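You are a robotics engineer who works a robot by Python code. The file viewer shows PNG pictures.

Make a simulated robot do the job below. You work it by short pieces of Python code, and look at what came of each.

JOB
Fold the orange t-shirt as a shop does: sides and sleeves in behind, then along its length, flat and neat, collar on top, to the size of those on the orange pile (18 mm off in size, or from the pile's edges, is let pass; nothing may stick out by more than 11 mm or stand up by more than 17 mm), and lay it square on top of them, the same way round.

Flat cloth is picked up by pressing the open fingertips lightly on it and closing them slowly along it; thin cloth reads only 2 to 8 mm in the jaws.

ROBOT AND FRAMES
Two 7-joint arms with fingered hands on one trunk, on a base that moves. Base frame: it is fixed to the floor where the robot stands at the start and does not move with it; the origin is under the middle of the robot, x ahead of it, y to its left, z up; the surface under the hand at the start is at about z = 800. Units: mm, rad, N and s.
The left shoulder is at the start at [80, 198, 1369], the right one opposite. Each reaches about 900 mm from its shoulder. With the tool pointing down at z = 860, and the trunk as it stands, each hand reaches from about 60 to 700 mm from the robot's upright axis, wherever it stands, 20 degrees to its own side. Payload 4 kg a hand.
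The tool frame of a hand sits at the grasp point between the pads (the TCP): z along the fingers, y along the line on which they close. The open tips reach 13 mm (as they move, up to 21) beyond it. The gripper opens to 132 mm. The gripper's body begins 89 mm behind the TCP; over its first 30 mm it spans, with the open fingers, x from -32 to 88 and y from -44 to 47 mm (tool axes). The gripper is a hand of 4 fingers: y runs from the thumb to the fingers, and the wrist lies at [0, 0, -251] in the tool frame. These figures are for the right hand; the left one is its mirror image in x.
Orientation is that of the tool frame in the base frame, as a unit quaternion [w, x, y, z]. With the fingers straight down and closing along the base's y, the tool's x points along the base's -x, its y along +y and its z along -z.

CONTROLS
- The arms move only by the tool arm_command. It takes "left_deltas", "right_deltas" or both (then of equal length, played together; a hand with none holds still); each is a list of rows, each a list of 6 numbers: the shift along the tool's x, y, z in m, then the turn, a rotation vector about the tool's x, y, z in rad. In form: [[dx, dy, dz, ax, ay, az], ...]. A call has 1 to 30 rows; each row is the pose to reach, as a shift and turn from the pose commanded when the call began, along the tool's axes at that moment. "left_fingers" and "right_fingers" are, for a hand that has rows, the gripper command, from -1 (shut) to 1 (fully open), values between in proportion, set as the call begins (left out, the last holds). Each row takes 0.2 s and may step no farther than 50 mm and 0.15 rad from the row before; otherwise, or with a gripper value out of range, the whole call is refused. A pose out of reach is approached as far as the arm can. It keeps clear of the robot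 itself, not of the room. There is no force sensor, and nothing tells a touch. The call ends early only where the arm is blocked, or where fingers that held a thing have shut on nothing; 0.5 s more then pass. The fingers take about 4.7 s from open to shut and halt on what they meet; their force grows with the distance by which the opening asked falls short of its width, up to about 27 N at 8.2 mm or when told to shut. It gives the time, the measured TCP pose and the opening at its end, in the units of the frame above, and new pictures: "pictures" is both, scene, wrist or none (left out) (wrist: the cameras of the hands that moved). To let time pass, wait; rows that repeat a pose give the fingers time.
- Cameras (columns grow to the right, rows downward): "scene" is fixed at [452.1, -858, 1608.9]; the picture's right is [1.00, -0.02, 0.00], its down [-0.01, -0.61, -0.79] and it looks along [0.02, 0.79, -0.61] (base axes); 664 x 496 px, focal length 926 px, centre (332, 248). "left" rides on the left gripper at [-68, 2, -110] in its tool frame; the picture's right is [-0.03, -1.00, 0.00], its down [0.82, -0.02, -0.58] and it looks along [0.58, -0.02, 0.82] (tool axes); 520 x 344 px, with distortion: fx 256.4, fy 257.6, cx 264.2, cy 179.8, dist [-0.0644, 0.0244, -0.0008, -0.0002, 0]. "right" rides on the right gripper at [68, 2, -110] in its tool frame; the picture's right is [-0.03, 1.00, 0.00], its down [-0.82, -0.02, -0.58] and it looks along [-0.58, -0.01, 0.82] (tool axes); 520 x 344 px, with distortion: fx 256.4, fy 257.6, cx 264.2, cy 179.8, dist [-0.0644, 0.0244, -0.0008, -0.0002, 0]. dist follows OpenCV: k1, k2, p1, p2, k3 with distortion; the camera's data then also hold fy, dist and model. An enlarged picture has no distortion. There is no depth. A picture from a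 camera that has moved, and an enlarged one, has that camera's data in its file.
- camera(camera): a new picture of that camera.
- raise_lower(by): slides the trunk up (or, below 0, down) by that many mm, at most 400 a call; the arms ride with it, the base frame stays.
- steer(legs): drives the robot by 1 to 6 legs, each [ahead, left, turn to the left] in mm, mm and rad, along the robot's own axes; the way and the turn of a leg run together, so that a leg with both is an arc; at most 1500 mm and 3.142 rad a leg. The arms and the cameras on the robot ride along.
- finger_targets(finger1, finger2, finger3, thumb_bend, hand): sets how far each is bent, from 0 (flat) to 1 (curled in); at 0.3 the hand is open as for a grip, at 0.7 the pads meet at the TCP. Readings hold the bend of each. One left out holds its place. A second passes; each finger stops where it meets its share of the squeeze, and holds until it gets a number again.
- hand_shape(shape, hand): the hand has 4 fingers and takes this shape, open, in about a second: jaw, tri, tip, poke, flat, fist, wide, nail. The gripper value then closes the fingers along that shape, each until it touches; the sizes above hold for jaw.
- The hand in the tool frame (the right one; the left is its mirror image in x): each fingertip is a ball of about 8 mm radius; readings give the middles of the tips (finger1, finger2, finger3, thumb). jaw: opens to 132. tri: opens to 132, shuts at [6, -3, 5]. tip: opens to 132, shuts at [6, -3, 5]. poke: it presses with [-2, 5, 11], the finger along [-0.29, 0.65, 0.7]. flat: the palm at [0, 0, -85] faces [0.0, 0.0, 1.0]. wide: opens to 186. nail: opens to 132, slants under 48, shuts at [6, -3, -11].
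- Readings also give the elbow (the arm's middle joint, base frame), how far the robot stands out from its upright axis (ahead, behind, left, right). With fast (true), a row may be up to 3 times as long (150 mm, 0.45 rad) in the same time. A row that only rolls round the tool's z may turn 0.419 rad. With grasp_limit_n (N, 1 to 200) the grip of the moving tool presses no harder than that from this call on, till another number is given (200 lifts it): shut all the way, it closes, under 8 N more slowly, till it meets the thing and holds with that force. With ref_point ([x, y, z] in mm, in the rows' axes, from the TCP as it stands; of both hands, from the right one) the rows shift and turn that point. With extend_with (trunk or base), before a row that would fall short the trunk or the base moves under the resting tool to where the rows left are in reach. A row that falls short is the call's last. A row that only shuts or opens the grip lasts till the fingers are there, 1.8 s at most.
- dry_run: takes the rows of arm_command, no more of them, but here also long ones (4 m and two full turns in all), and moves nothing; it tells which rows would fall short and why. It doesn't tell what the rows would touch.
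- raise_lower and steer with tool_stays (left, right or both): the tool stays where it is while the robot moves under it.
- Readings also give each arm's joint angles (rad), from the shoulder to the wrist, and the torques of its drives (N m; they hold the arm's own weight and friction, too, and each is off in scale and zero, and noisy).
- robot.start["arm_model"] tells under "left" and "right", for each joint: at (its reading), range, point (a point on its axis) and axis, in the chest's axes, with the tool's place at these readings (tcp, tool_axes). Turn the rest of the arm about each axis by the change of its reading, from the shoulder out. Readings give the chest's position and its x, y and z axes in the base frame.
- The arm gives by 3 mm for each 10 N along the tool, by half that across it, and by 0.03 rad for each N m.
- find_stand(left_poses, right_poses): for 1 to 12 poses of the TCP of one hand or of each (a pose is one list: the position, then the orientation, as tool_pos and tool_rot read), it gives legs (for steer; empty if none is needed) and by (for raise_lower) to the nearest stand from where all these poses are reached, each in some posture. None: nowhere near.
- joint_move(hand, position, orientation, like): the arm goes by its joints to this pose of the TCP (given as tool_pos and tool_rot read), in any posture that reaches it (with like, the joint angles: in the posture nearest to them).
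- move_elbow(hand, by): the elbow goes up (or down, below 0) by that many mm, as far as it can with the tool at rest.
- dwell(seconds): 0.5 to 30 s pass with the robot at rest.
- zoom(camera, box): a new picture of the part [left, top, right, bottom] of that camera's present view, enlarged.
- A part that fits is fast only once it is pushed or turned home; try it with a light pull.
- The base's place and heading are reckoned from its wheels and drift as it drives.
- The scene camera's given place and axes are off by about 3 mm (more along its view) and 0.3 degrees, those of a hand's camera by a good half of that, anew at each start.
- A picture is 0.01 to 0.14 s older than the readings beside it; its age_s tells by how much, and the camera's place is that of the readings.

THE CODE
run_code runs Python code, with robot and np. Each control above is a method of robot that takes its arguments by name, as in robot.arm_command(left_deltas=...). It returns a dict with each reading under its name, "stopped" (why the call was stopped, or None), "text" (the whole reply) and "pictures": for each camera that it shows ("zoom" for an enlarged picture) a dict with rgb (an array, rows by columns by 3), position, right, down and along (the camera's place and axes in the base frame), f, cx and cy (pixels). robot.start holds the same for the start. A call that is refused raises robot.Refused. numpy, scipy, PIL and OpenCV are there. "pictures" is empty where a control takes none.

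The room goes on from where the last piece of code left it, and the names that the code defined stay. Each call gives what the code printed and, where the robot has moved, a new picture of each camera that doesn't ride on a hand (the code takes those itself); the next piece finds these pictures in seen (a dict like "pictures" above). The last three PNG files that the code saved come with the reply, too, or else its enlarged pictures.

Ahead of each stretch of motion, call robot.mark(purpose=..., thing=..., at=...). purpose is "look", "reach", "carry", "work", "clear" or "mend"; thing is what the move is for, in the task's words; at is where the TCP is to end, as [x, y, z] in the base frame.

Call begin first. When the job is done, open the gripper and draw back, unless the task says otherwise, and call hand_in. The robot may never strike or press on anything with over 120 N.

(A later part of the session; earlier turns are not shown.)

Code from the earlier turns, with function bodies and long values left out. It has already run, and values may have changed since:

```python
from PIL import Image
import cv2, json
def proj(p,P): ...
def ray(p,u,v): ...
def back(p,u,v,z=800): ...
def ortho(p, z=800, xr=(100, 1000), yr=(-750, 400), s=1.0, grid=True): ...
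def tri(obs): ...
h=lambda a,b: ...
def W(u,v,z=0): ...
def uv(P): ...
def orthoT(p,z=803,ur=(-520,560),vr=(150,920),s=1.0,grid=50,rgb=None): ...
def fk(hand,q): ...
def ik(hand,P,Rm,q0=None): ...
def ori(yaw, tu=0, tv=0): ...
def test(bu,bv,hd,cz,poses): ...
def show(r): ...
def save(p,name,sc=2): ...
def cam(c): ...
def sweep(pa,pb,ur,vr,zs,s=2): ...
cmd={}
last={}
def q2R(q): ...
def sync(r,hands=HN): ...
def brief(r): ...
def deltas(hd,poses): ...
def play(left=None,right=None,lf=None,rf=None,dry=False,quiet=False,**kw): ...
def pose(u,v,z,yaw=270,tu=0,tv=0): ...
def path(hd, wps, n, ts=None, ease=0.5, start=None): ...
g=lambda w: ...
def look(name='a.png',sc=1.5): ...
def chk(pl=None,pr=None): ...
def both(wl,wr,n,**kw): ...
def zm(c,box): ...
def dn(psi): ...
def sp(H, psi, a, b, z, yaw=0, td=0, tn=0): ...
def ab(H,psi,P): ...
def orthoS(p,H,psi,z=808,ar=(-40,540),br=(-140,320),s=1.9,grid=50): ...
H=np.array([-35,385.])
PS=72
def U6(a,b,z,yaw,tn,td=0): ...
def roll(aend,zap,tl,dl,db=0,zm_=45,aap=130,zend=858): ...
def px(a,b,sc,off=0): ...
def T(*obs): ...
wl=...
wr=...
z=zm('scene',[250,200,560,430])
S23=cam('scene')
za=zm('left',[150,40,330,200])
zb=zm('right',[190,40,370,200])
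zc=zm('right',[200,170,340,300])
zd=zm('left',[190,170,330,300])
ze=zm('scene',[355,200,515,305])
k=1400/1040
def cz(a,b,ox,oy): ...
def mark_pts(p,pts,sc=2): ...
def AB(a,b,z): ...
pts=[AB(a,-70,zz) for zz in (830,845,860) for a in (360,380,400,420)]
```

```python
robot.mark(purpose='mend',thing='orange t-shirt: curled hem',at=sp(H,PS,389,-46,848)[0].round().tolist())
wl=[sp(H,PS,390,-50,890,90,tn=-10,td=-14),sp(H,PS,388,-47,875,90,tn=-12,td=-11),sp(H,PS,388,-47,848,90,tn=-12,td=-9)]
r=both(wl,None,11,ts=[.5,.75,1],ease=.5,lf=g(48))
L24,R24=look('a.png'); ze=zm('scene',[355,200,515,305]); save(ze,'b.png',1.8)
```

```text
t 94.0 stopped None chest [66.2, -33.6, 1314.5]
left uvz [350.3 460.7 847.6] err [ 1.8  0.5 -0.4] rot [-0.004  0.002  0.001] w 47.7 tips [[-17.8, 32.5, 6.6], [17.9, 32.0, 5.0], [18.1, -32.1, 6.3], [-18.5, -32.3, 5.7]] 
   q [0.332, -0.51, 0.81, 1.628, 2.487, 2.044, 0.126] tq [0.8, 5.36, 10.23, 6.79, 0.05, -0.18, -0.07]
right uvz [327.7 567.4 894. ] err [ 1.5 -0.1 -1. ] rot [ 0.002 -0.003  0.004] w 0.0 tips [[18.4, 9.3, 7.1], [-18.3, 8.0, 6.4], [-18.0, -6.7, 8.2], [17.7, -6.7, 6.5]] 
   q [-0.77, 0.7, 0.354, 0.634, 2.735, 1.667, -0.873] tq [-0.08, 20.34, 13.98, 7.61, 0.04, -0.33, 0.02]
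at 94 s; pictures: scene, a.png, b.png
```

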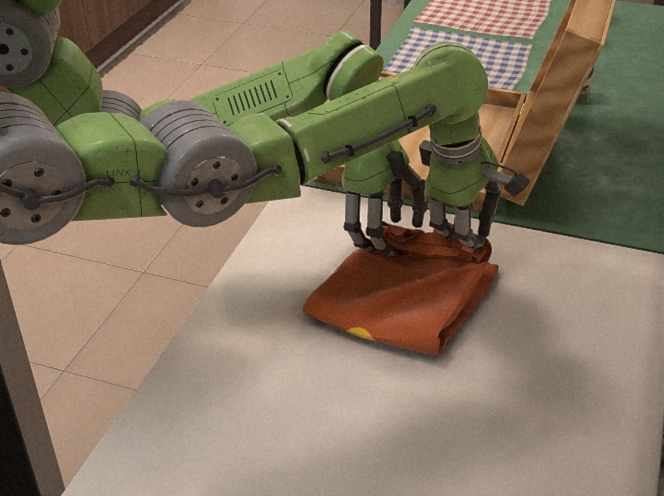

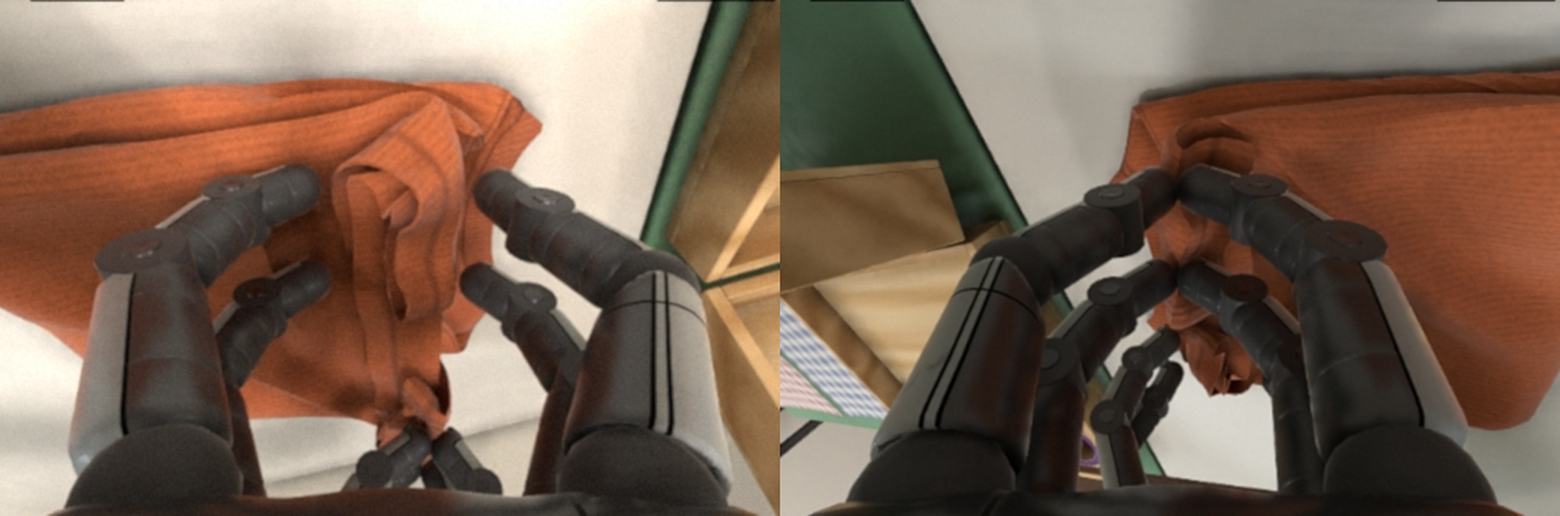

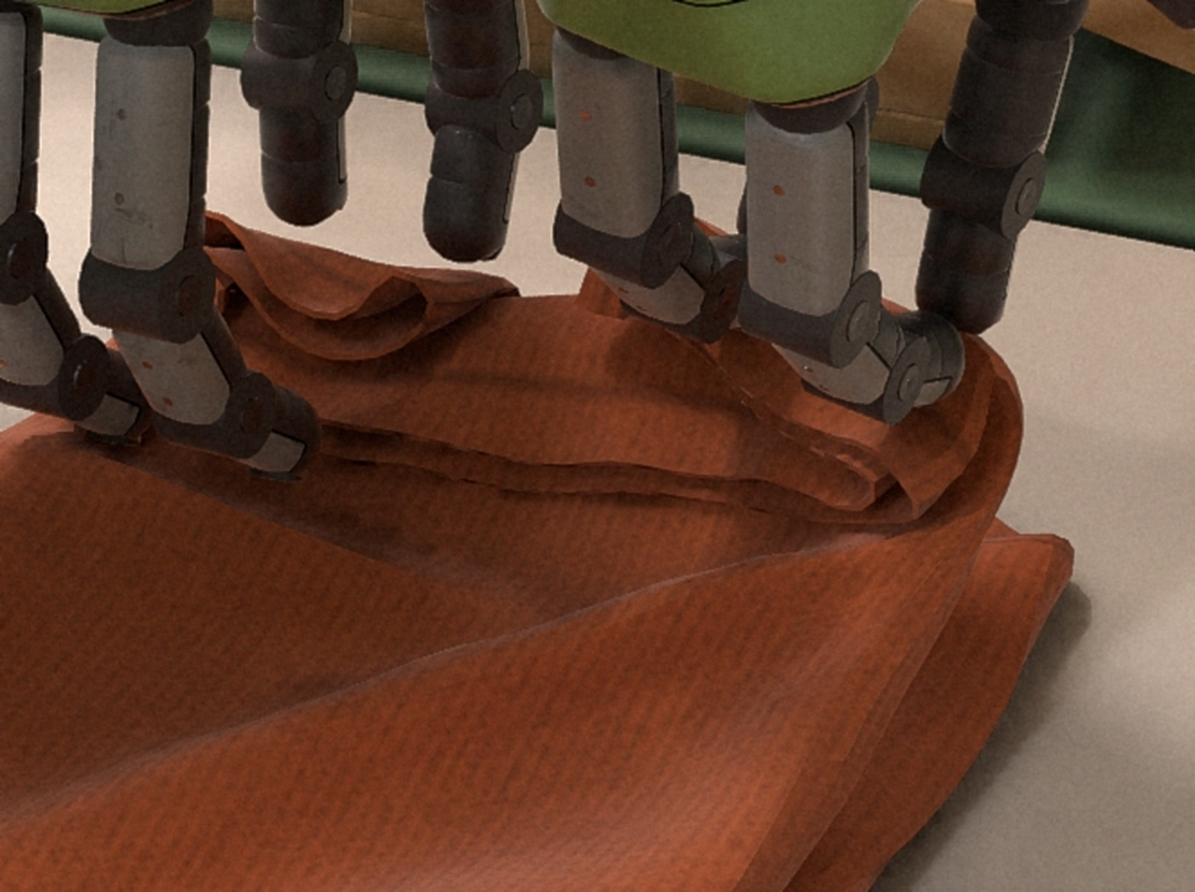

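```python
def curve_tri(pa,ca,pb,cb):
    cb=np.array(cb,float); t=np.linspace(0,len(cb)-1,200); cbb=np.stack([np.interp(t,range(len(cb)),cb[:,i]) for i in (0,1)],1)
    for q in ca:
        best=min((tri([(pa,q),(pb,tuple(c))]) for c in cbb),key=lambda x:x[1][0]+1e-3)
        print(ab(H,PS,best[0]),best[1])
zl=zm('left',[180,60,340,280]); save(zl,'a.png',2)
for i in range(4):
    t=np.array(last['left_fingertips'][i]); print(ab(H,PS,np.array(last['left_tool_pos'])+q2R(last['left_tool_rot'])@t))
cz_=[px(a,b,1.8) for a,b in [(119,310),(150,385),(250,440),(330,460),(450,480),(550,492),(750,508),(900,523)]]
cl_=[px(a,b,1.5) for a,b in [(335,190),(348,240),(357,290),(365,340),(372,390)]]
def curve_tri2(pa,ca,pb,cb):
    # a near-degenerate match is settled by the smallest ray gap
    cb=np.array(cb,float); t=np.linspace(0,len(cb)-1,120); cbb=np.stack([np.interp(t,range(len(cb)),cb[:,i]) for i in (0,1)],1)
    for q in ca:
        d1=ray(pa,*q); o=[]
        for c in cbb:
            d2=ray(pb,*c); n=np.cross(d1,d2); o.append(abs((pa['position']-pb['position'])@n)/np.linalg.norm(n))
        X,res=tri([(pa,q),(pb,tuple(cbb[int(np.argmin(o))]))]); print(ab(H,PS,X),res)
curve_tri2(L24,cl_,ze,cz_)
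```

```text
[359.1 -62.5 832.4]
[358.7 -28.  841.5]
[422.2 -28.7 850.4]
[422.9 -64.6 843.3]
[371.9 -60.5 831.9] [1.1 1.1]
[374.2 -36.2 829. ] [0.1 0.1]
[376.8 -10.4 832.9] [0.2 0.2]
[378.7  17.2 840.4] [0.1 0.1]
[380.6  48.5 850.8] [0.2 0.2]
at 94 s; pictures: a.png
```

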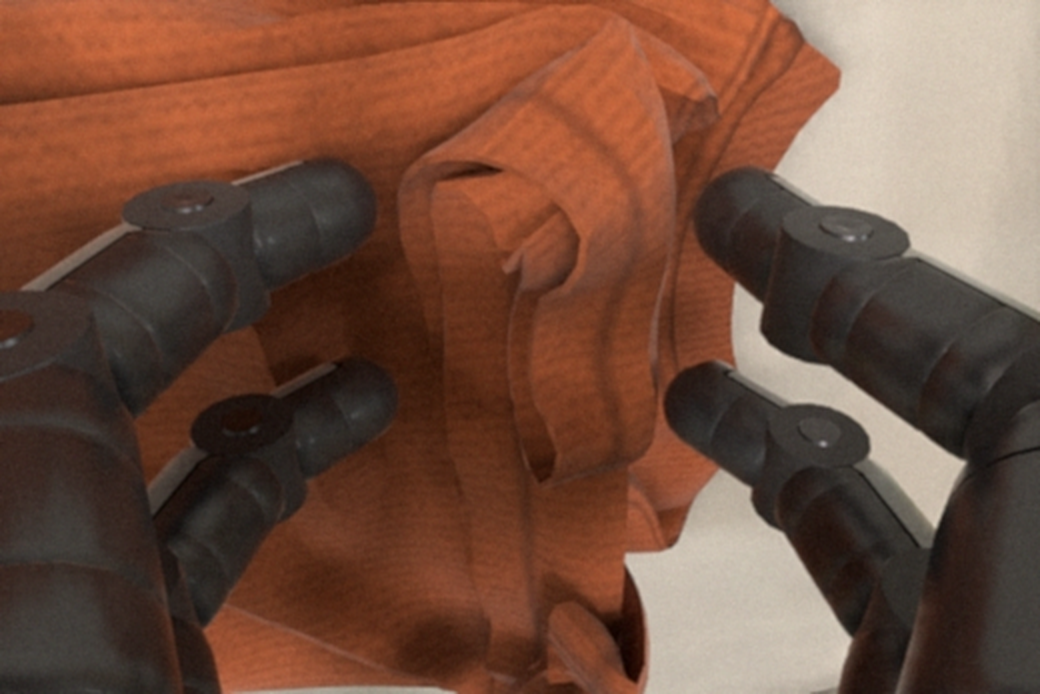

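```python
wl=[sp(H,PS,389,-47,845,90,tn=-12,td=-9),sp(H,PS,393,-47,845,90,tn=-12,td=-8),sp(H,PS,398,-47,849,90,tn=-12,td=-7)]
r=both(wl,None,10,ts=[.15,.5,1],ease=0,lf=-1)
r=robot.dwell(seconds=0.5); last.update(r); brief(r)
L25,R25=look('a.png'); ze=zm('scene',[355,200,515,305]); save(ze,'b.png',1.8)
zl=zm('left',[180,60,340,280]); save(zl,'c.png',2)
```

```text
t 96.5 stopped None chest [66.3, -33.6, 1314.4]
left uvz [359.1 463.5 848.3] err [ 1.1  0.2 -0.7] rot [-0.003 -0.001 -0.002] w 0.0 tips [[-18.0, 9.1, 6.6], [18.0, 9.0, 6.8], [18.2, -6.3, 6.8], [-17.9, -8.1, 6.5]] 
   q [0.375, -0.471, 0.824, 1.578, 2.499, 2.091, 0.061] tq [0.38, 6.17, 10.78, 6.31, 0.04, -0.09, -0.03]
right uvz [327.8 567.5 894. ] err [ 1.5 -0.1 -1. ] rot [ 0.002 -0.003  0.004] w 0.0 tips [[18.4, 9.3, 7.1], [-18.3, 8.0, 6.4], [-18.0, -6.7, 8.2], [17.7, -6.7, 6.5]] 
   q [-0.77, 0.7, 0.354, 0.634, 2.735, 1.667, -0.873] tq [-0.07, 20.23, 14.09, 7.8, 0.04, -0.32, 0.0]
t 97.1 stopped None chest [66.3, -33.6, 1314.4]
left uvz [359.1 463.6 848.3] err [ 1.1  0.3 -0.7] rot [-0.003 -0.001 -0.002] w 0.0 tips [[-18.0, 9.1, 6.6], [18.6, 7.8, 7.3], [18.2, -6.3, 6.8], [-17.9, -8.1, 6.5]] 
   q [0.375, -0.471, 0.824, 1.578, 2.499, 2.091, 0.061] tq [0.38, 5.71, 10.45, 6.73, 0.05, -0.14, -0.04]
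right uvz [327.8 567.5 894. ] err [ 1.5 -0.1 -1. ] rot [ 0.002 -0.003  0.004] w 0.0 tips [[18.4, 9.3, 7.1], [-18.3, 8.0, 6.4], [-18.0, -6.7, 8.2], [17.7, -6.7, 6.5]] 
   q [-0.77, 0.7, 0.354, 0.634, 2.735, 1.667, -0.873] tq [-0.13, 20.22, 14.14, 7.67, 0.02, -0.32, -0.01]
at 97 s; pictures: scene, a.png, b.png, c.png
```

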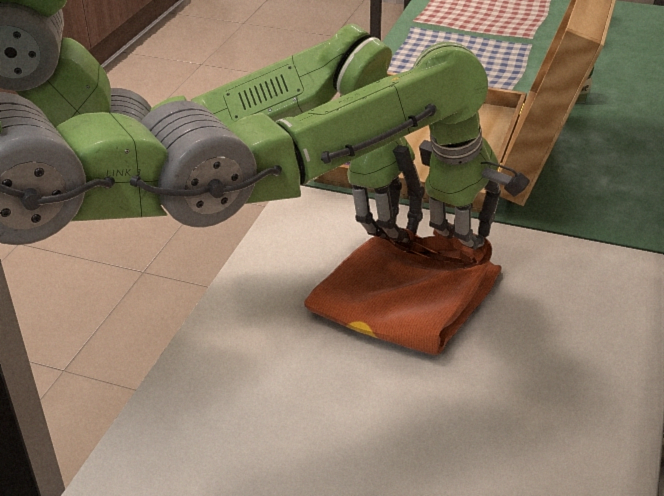

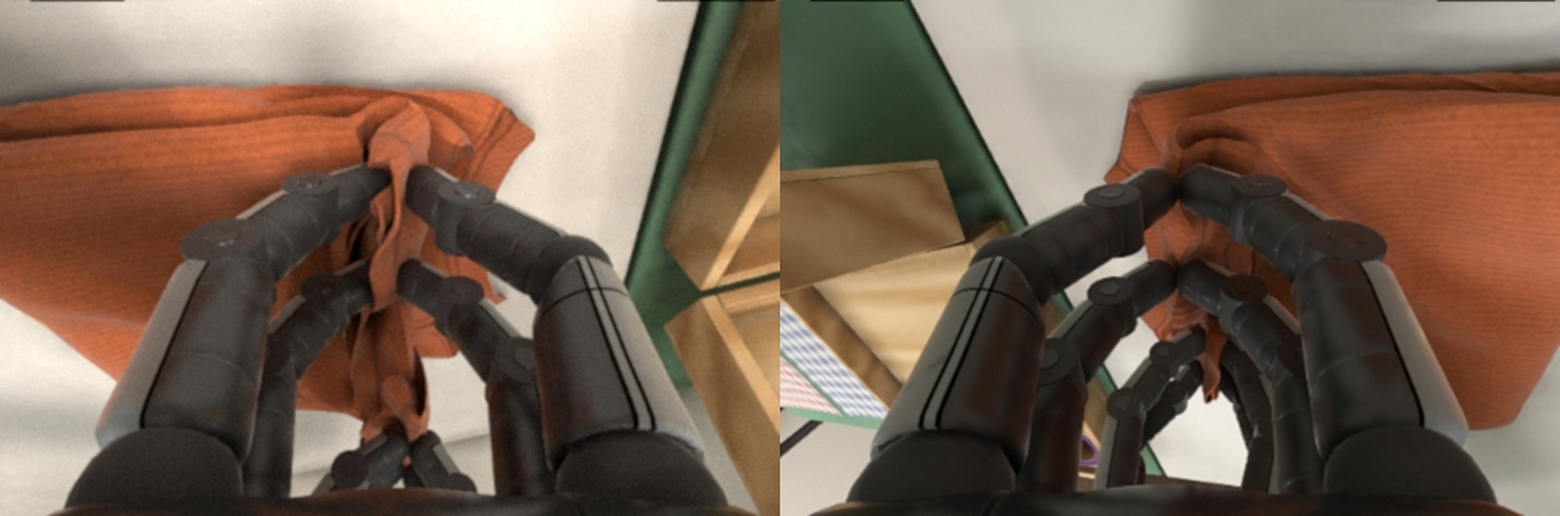

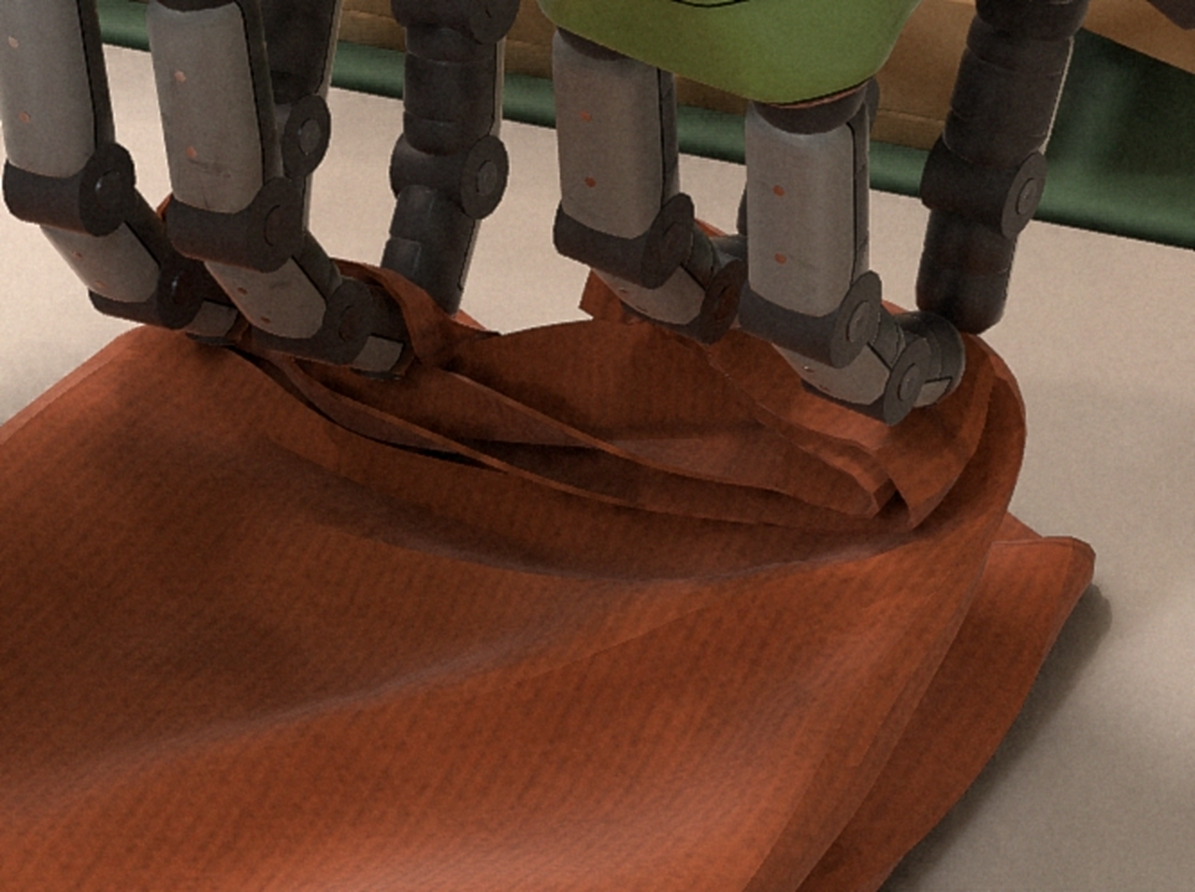

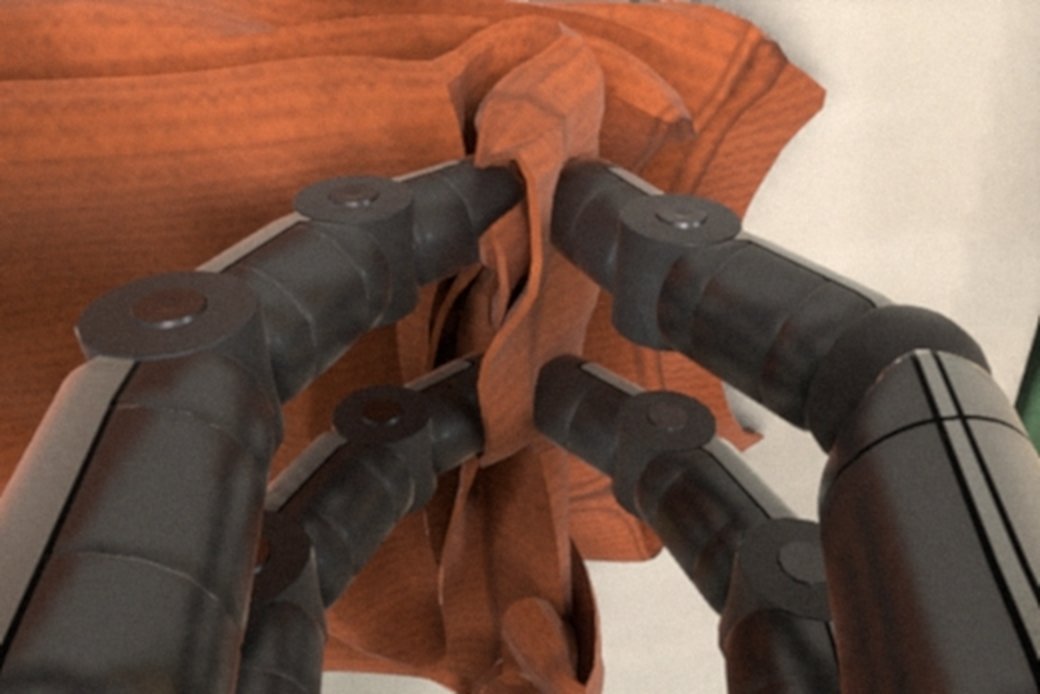

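```python
S25=cam('scene'); zs=zm('scene',[280,210,520,380])
Image.fromarray(orthoS(zs,H,PS,808,(190,520),(-140,150),3,25)).save('c.png')
Image.fromarray(np.hstack([orthoS(L25,H,PS,806,(200,500),(-140,140),2.2,25),orthoS(R25,H,PS,808,(200,500),(-140,140),2.2,25)])).save('a.png')
```

```text
at 97 s; pictures: c.png, a.png
```

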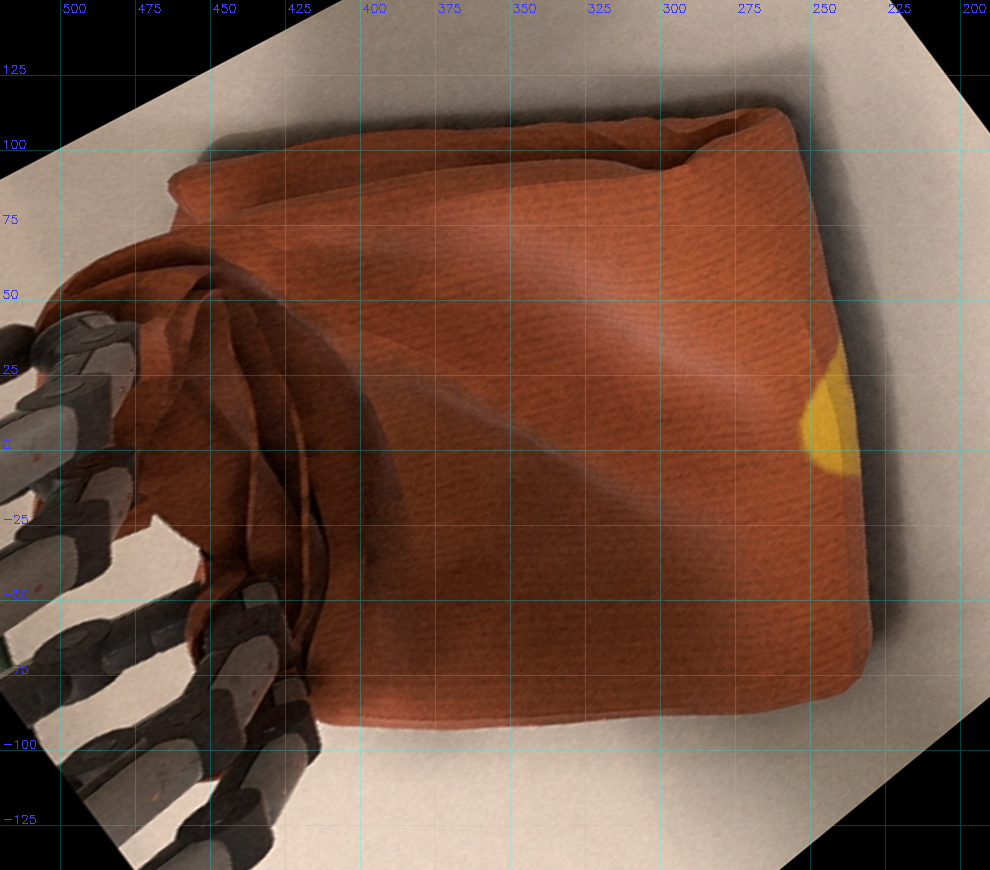

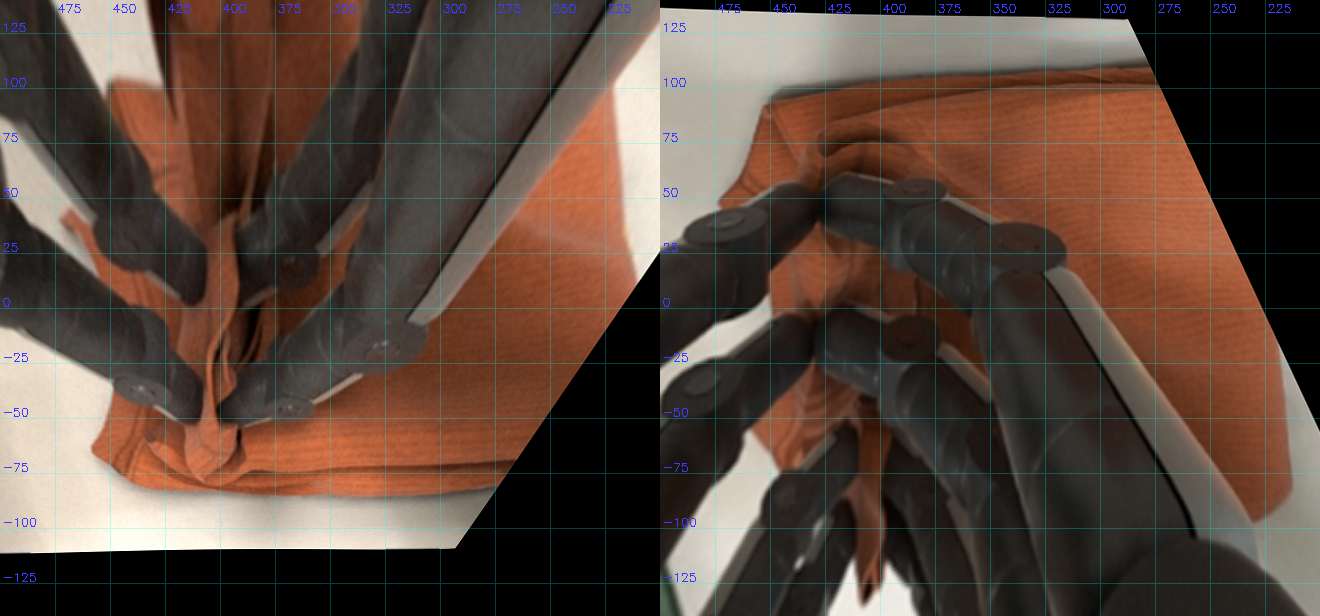

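```python
d_,n_=dn(PS); H2=H+218*d_+18*n_; PS2=76.5
print(ab(H2,PS2,cmd['left'][0]),ab(H2,PS2,cmd['right'][0]))
def s2(a,b,z,td=0,tn=0,yaw=90): return sp(H2,PS2,a,b,z,yaw,td,tn)
for zt,al in ((1000,35),(985,50),(970,65)):
  for td in (-15,-22,-30):
    wl=[s2(160,-56,895,td*.8,-12),s2(100,-60,zt-40,td,-12),s2(al,-61,zt,td,-12)]
    wr=[s2(150,60,905,-18,0),s2(90,61,zt-55,-18,2),s2(al-8,61,zt-25,-18,3)]
    ok,t=chk(path('left',wl,14),path('right',wr,14)); print(zt,al,td,ok,t[:120])
```

```text
[184.5 -50.7 849. ] [178.   58.1 895. ]
1000 35 -15 True 
1000 35 -22 True 
1000 35 -30 True 
985 50 -15 True 
985 50 -22 True 
985 50 -30 True 
970 65 -15 True 
970 65 -22 True 
970 65 -30 True
at 97 s; pictures: scene
```

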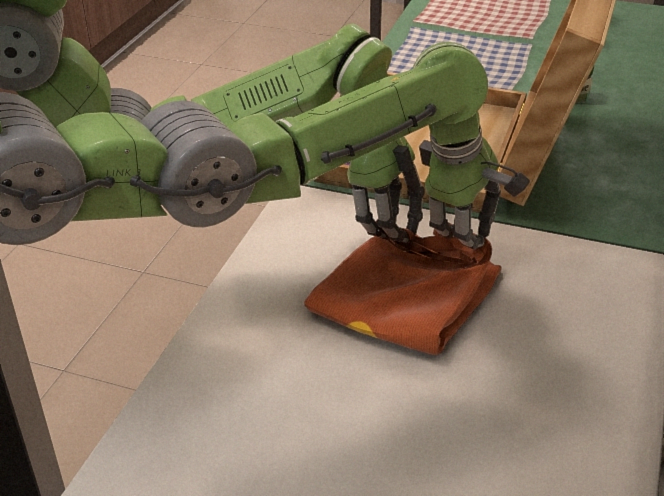

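```python
wl=[s2(165,-56,897,-12,-12),s2(120,-60,945,-15,-12),s2(70,-61,985,-16,-12)]
wr=[s2(155,60,905,-18,0),s2(108,61,932,-17,2),s2(58,61,962,-16,3)]
r=both(wl,wr,14,ease=.6)
L26,R26=look('a.png'); ze=zm('scene',[250,150,540,390]); save(ze,'b.png',1.8)
```

```text
t 100.5 stopped None chest [65.4, -34.4, 1316.0]
left uvz [250. 427. 984.] err [ 1.   0.5 -1. ] rot [ 0.003 -0.006 -0.   ] w 0.0 tips [[-18.0, 9.1, 6.6], [18.0, 8.7, 6.9], [18.2, -6.3, 6.8], [-17.9, -8.1, 6.5]] 
   q [-0.119, -0.824, 1.203, 1.866, 1.868, 2.574, 0.169] tq [0.62, 2.61, 10.44, 5.86, -0.3, -0.18, -0.07]
right uvz [210.2 542.5 961.8] err [ 1.3  0.2 -0.2] rot [-0.    -0.002  0.003] w 0.0 tips [[18.4, 9.3, 7.1], [-18.3, 8.0, 6.4], [-17.0, -7.5, 6.6], [17.7, -6.7, 6.5]] 
   q [-0.625, 0.237, 0.833, 0.951, 2.517, 2.278, -1.349] tq [0.13, 15.86, 13.69, 6.79, 0.02, -0.05, -0.05]
at 101 s; pictures: scene, a.png, b.png
```

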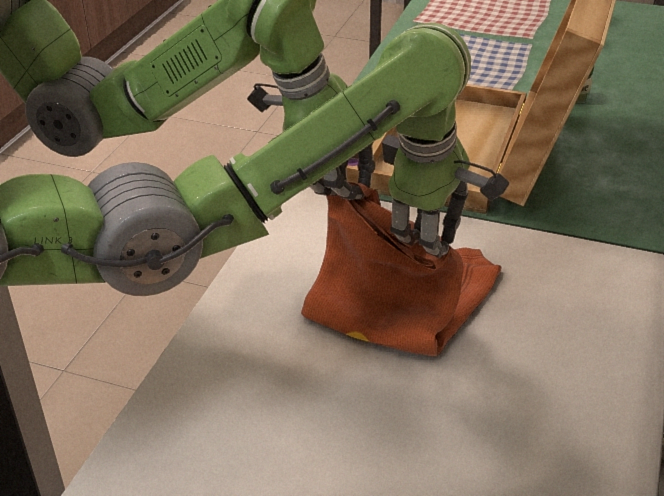

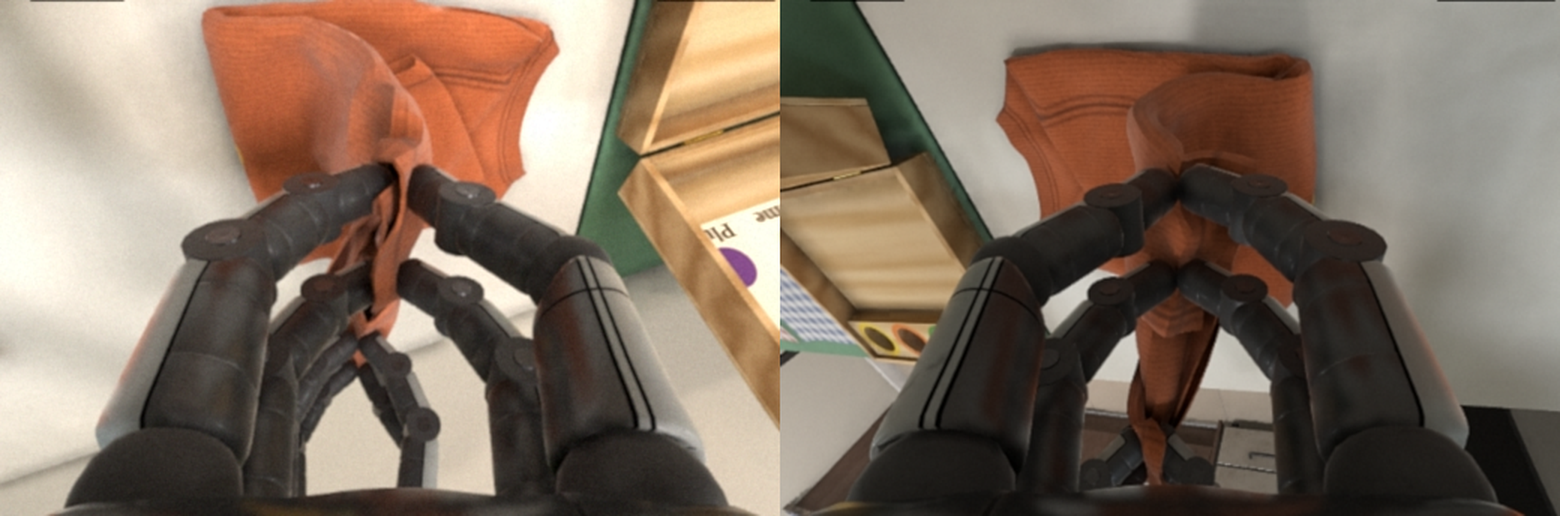

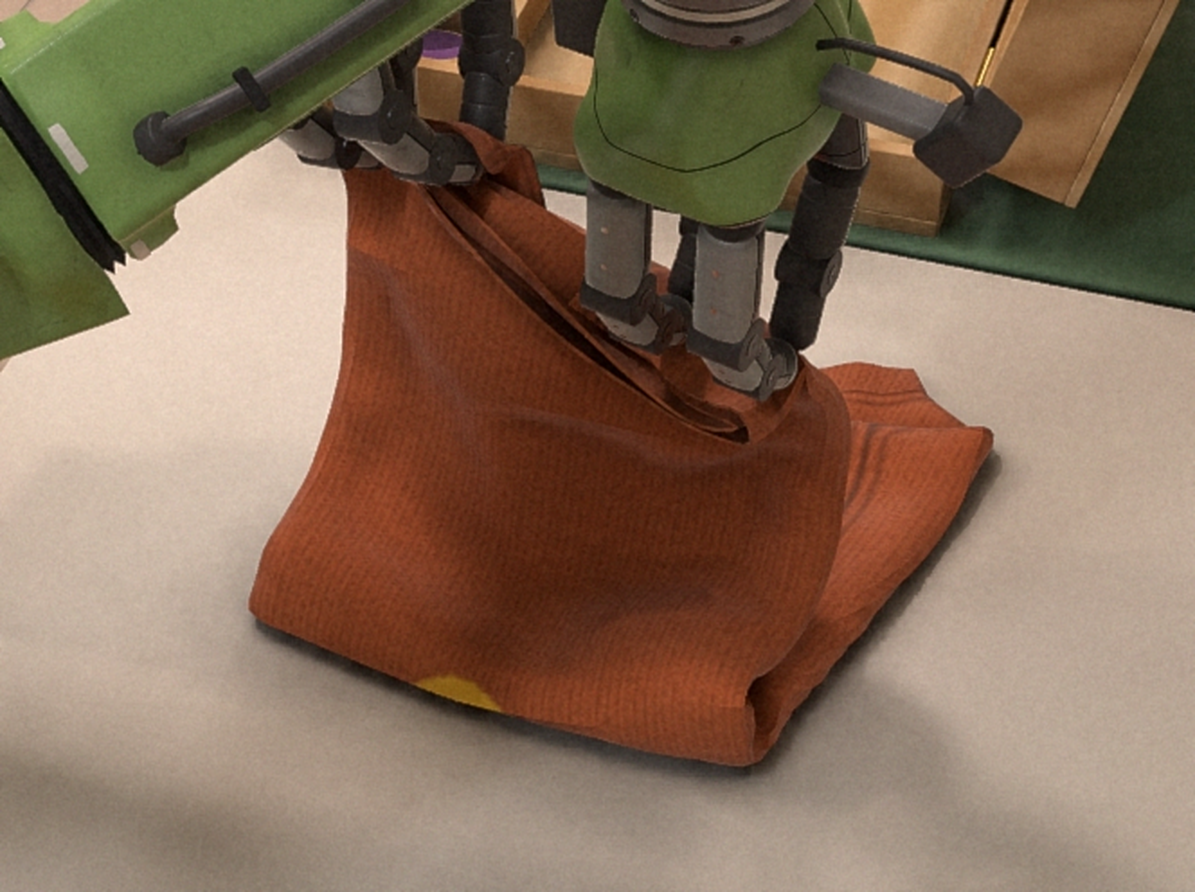

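```python
zl=zm('left',[230,0,400,110]); save(zl,'c.png',2)
wl=[s2(25,-61,1025,-18,-15),s2(-25,-61,1040,-18,-17)]
wr=[s2(18,61,1003,-18,2),s2(-28,61,1018,-20,2)]
r=both(wl,wr,8,ease=.6)
L27,R27=look('a.png'); ze=zm('scene',[230,150,530,400]); save(ze,'b.png',1.8)
```

```text
t 102.8 stopped None chest [64.9, -34.8, 1316.0]
left uvz [ 157.3  404.  1039.4] err [ 0.6 -0.4 -0.6] rot [ 0.002  0.002 -0.   ] w 0.0 tips [[-18.0, 9.1, 6.6], [18.6, 8.2, 6.8], [18.2, -6.3, 6.8], [-17.9, -8.1, 6.5]] 
   q [-0.597, -1.023, 1.456, 1.868, 1.497, 2.78, 0.344] tq [0.92, 2.08, 10.04, 5.78, -0.26, -0.38, -0.1]
right uvz [ 126.   522.3 1018. ] err [0.7 0.  0. ] rot [0.003 0.001 0.   ] w 0.0 tips [[18.4, 9.3, 7.1], [-18.3, 8.0, 6.4], [-17.0, -7.5, 6.6], [17.7, -6.7, 6.5]] 
   q [-0.492, -0.119, 1.185, 1.15, 2.384, 2.562, -1.614] tq [0.19, 12.42, 13.33, 6.64, 0.23, -0.13, -0.01]
at 103 s; pictures: scene, c.png, a.png, b.png
```

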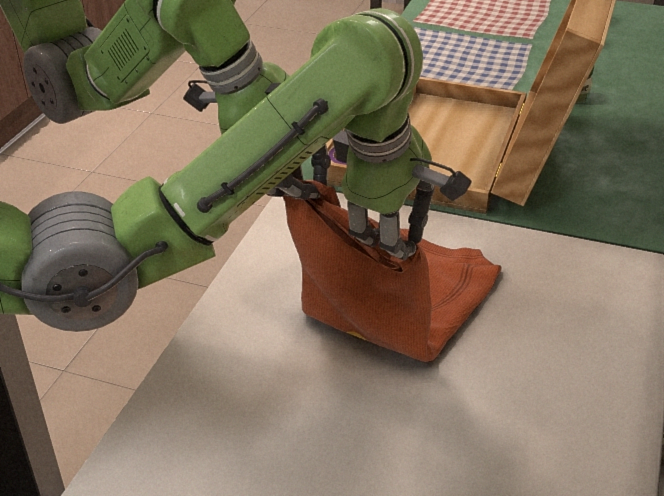

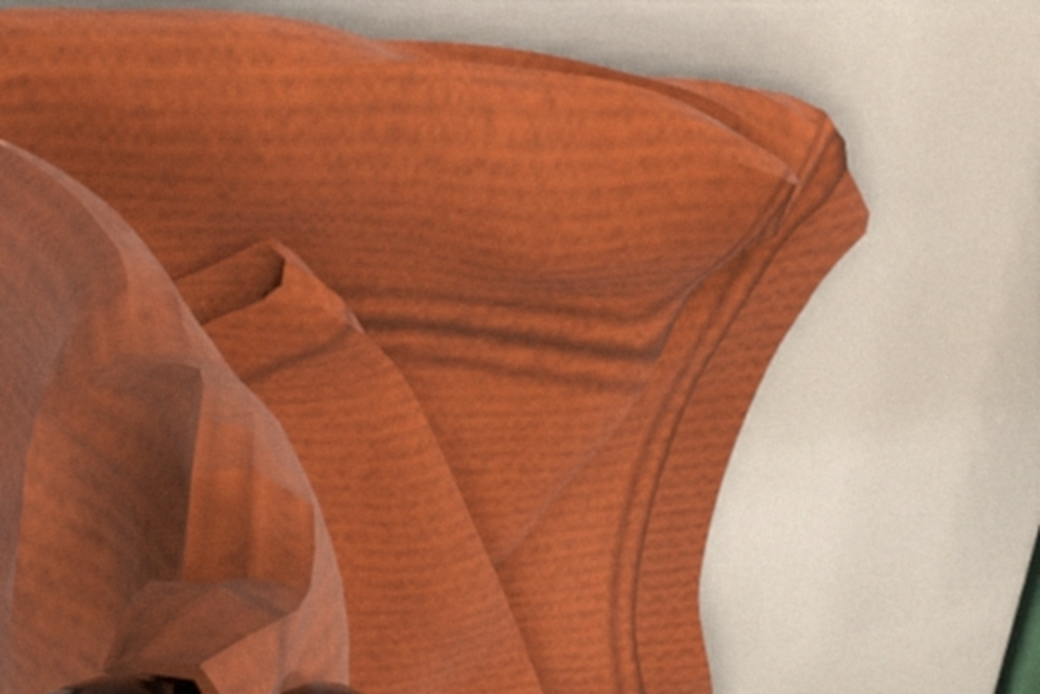

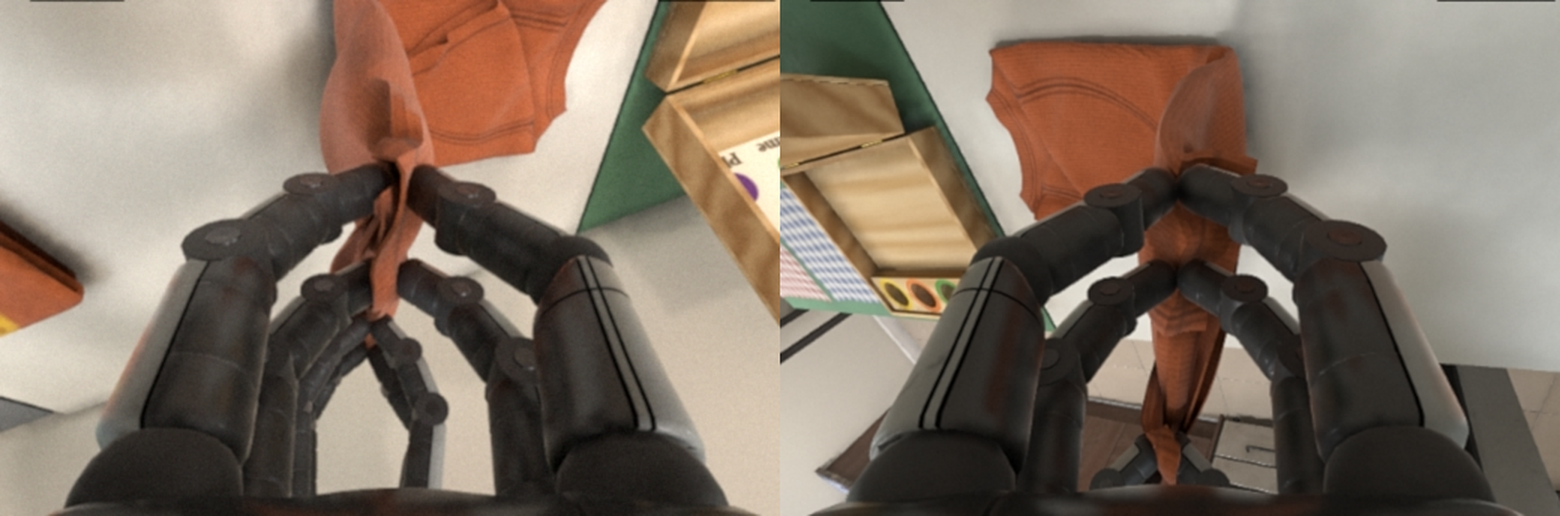

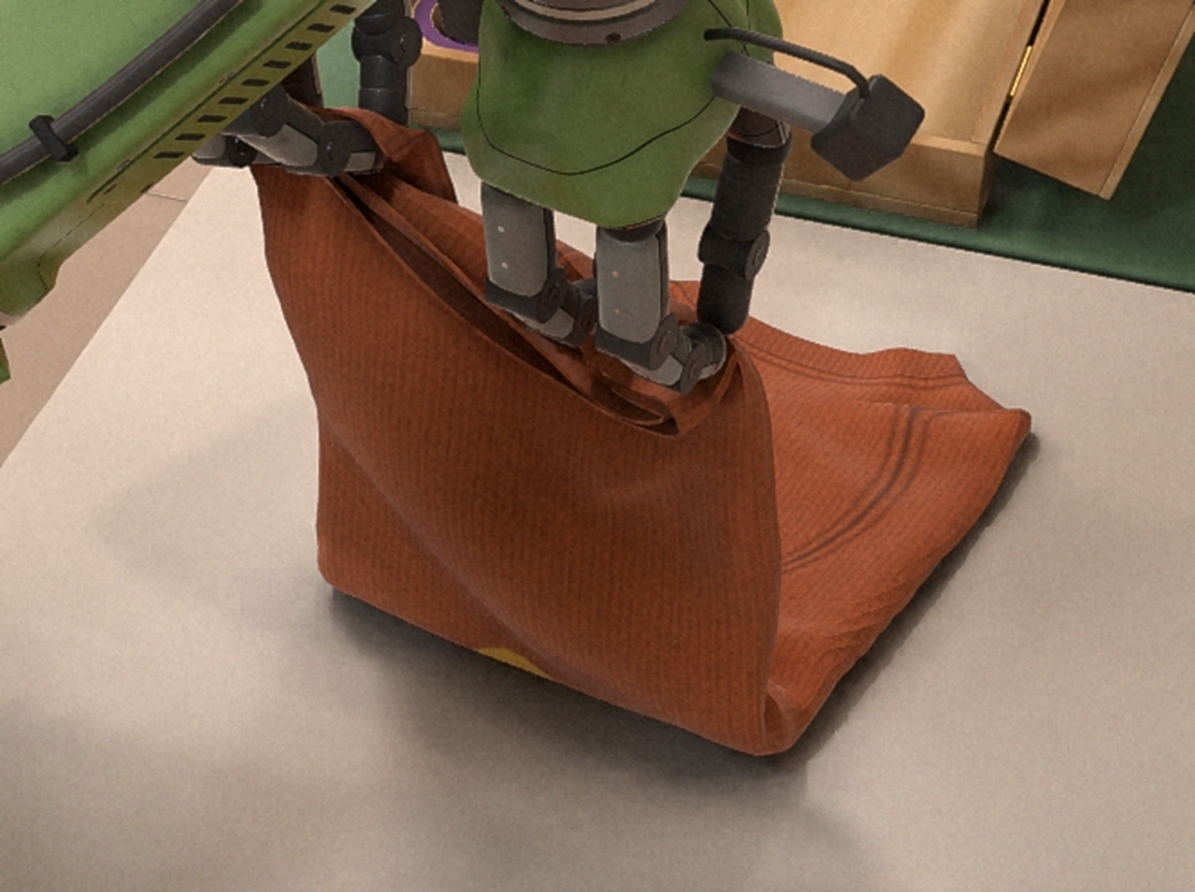

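```python
robot.mark(purpose='work',thing='orange t-shirt: fold along its length',at=s2(160,62,845)[0].round().tolist())
wl=[s2(-60,-61,1015,-14,-17),s2(-85,-61,985,-10,-15)]
wr=[s2(-62,61,995,-18,2),s2(-87,61,968,-16,3)]
r=both(wl,wr,6,ease=.7)
ze=zm('scene',[200,170,530,420]); save(ze,'c.png',1.5)
wl=[s2(-20,-62,1005,-16,-15),s2(70,-62,965,-18,-12),s2(160,-63,880,-14,-8)]
wr=[s2(-25,62,988,-17,3),s2(60,62,948,-16,2),s2(138,62,872,-13,1)]
r=both(wl,wr,18,ease=.5)
L28,R28=look('a.png'); ze=zm('scene',[260,190,530,395]); Image.fromarray(np.hstack([cv2.resize(ze['rgb'],None,fx=1.2,fy=1.2),orthoS(ze,H2,PS2,809,(-40,280),(-124,124),2.4,25)[:595]])).save('b.png')
```

```text
t 104.6 stopped None chest [65.0, -35.0, 1316.0]
left uvz [ 98.7 390.5 984.7] err [ 0.4  0.2 -0.3] rot [-0.    -0.001  0.001] w 0.0 tips [[-18.0, 9.1, 6.6], [18.6, 8.2, 6.8], [18.2, -6.3, 6.8], [-17.9, -8.1, 6.5]] 
   q [-0.7, -0.836, 1.19, 1.904, 1.609, 2.81, 0.506] tq [0.2, 1.82, 10.19, 5.83, -0.33, -0.16, -0.02]
right uvz [ 68.7 509.2 967.6] err [ 0.8  0.7 -0.4] rot [0.002 0.    0.001] w 0.0 tips [[18.4, 9.3, 7.1], [-18.3, 8.0, 6.4], [-17.0, -7.5, 6.6], [17.7, -6.7, 6.5]] 
   q [-0.41, -0.3, 1.204, 1.218, 2.372, 2.553, -1.712] tq [-0.4, 10.16, 13.32, 6.66, 0.08, 0.02, -0.03]
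t 108.9 stopped None chest [66.2, -33.9, 1316.0]
left uvz [337.9 445.9 879.7] err [ 0.8  0.3 -0.3] rot [ 0.001 -0.003 -0.001] w 0.0 tips [[-18.0, 9.1, 6.6], [18.6, 8.2, 6.8], [18.2, -6.3, 6.8], [-17.9, -8.1, 6.5]] 
   q [0.204, -0.503, 0.761, 1.784, 2.204, 2.244, 0.159] tq [0.24, 4.45, 10.06, 6.76, -0.27, -0.31, -0.01]
right uvz [287.6 561.4 871.7] err [ 1.1 -0.6 -0.3] rot [ 0.003  0.    -0.001] w 0.0 tips [[18.4, 9.3, 7.1], [-18.3, 8.0, 6.4], [-17.0, -7.5, 6.6], [17.7, -6.7, 6.5]] 
   q [-0.726, 0.641, 0.368, 0.663, 2.71, 1.784, -1.04] tq [0.2, 20.07, 13.55, 7.23, 0.1, -0.3, 0.02]
at 109 s; pictures: scene, c.png, a.png, b.png
```

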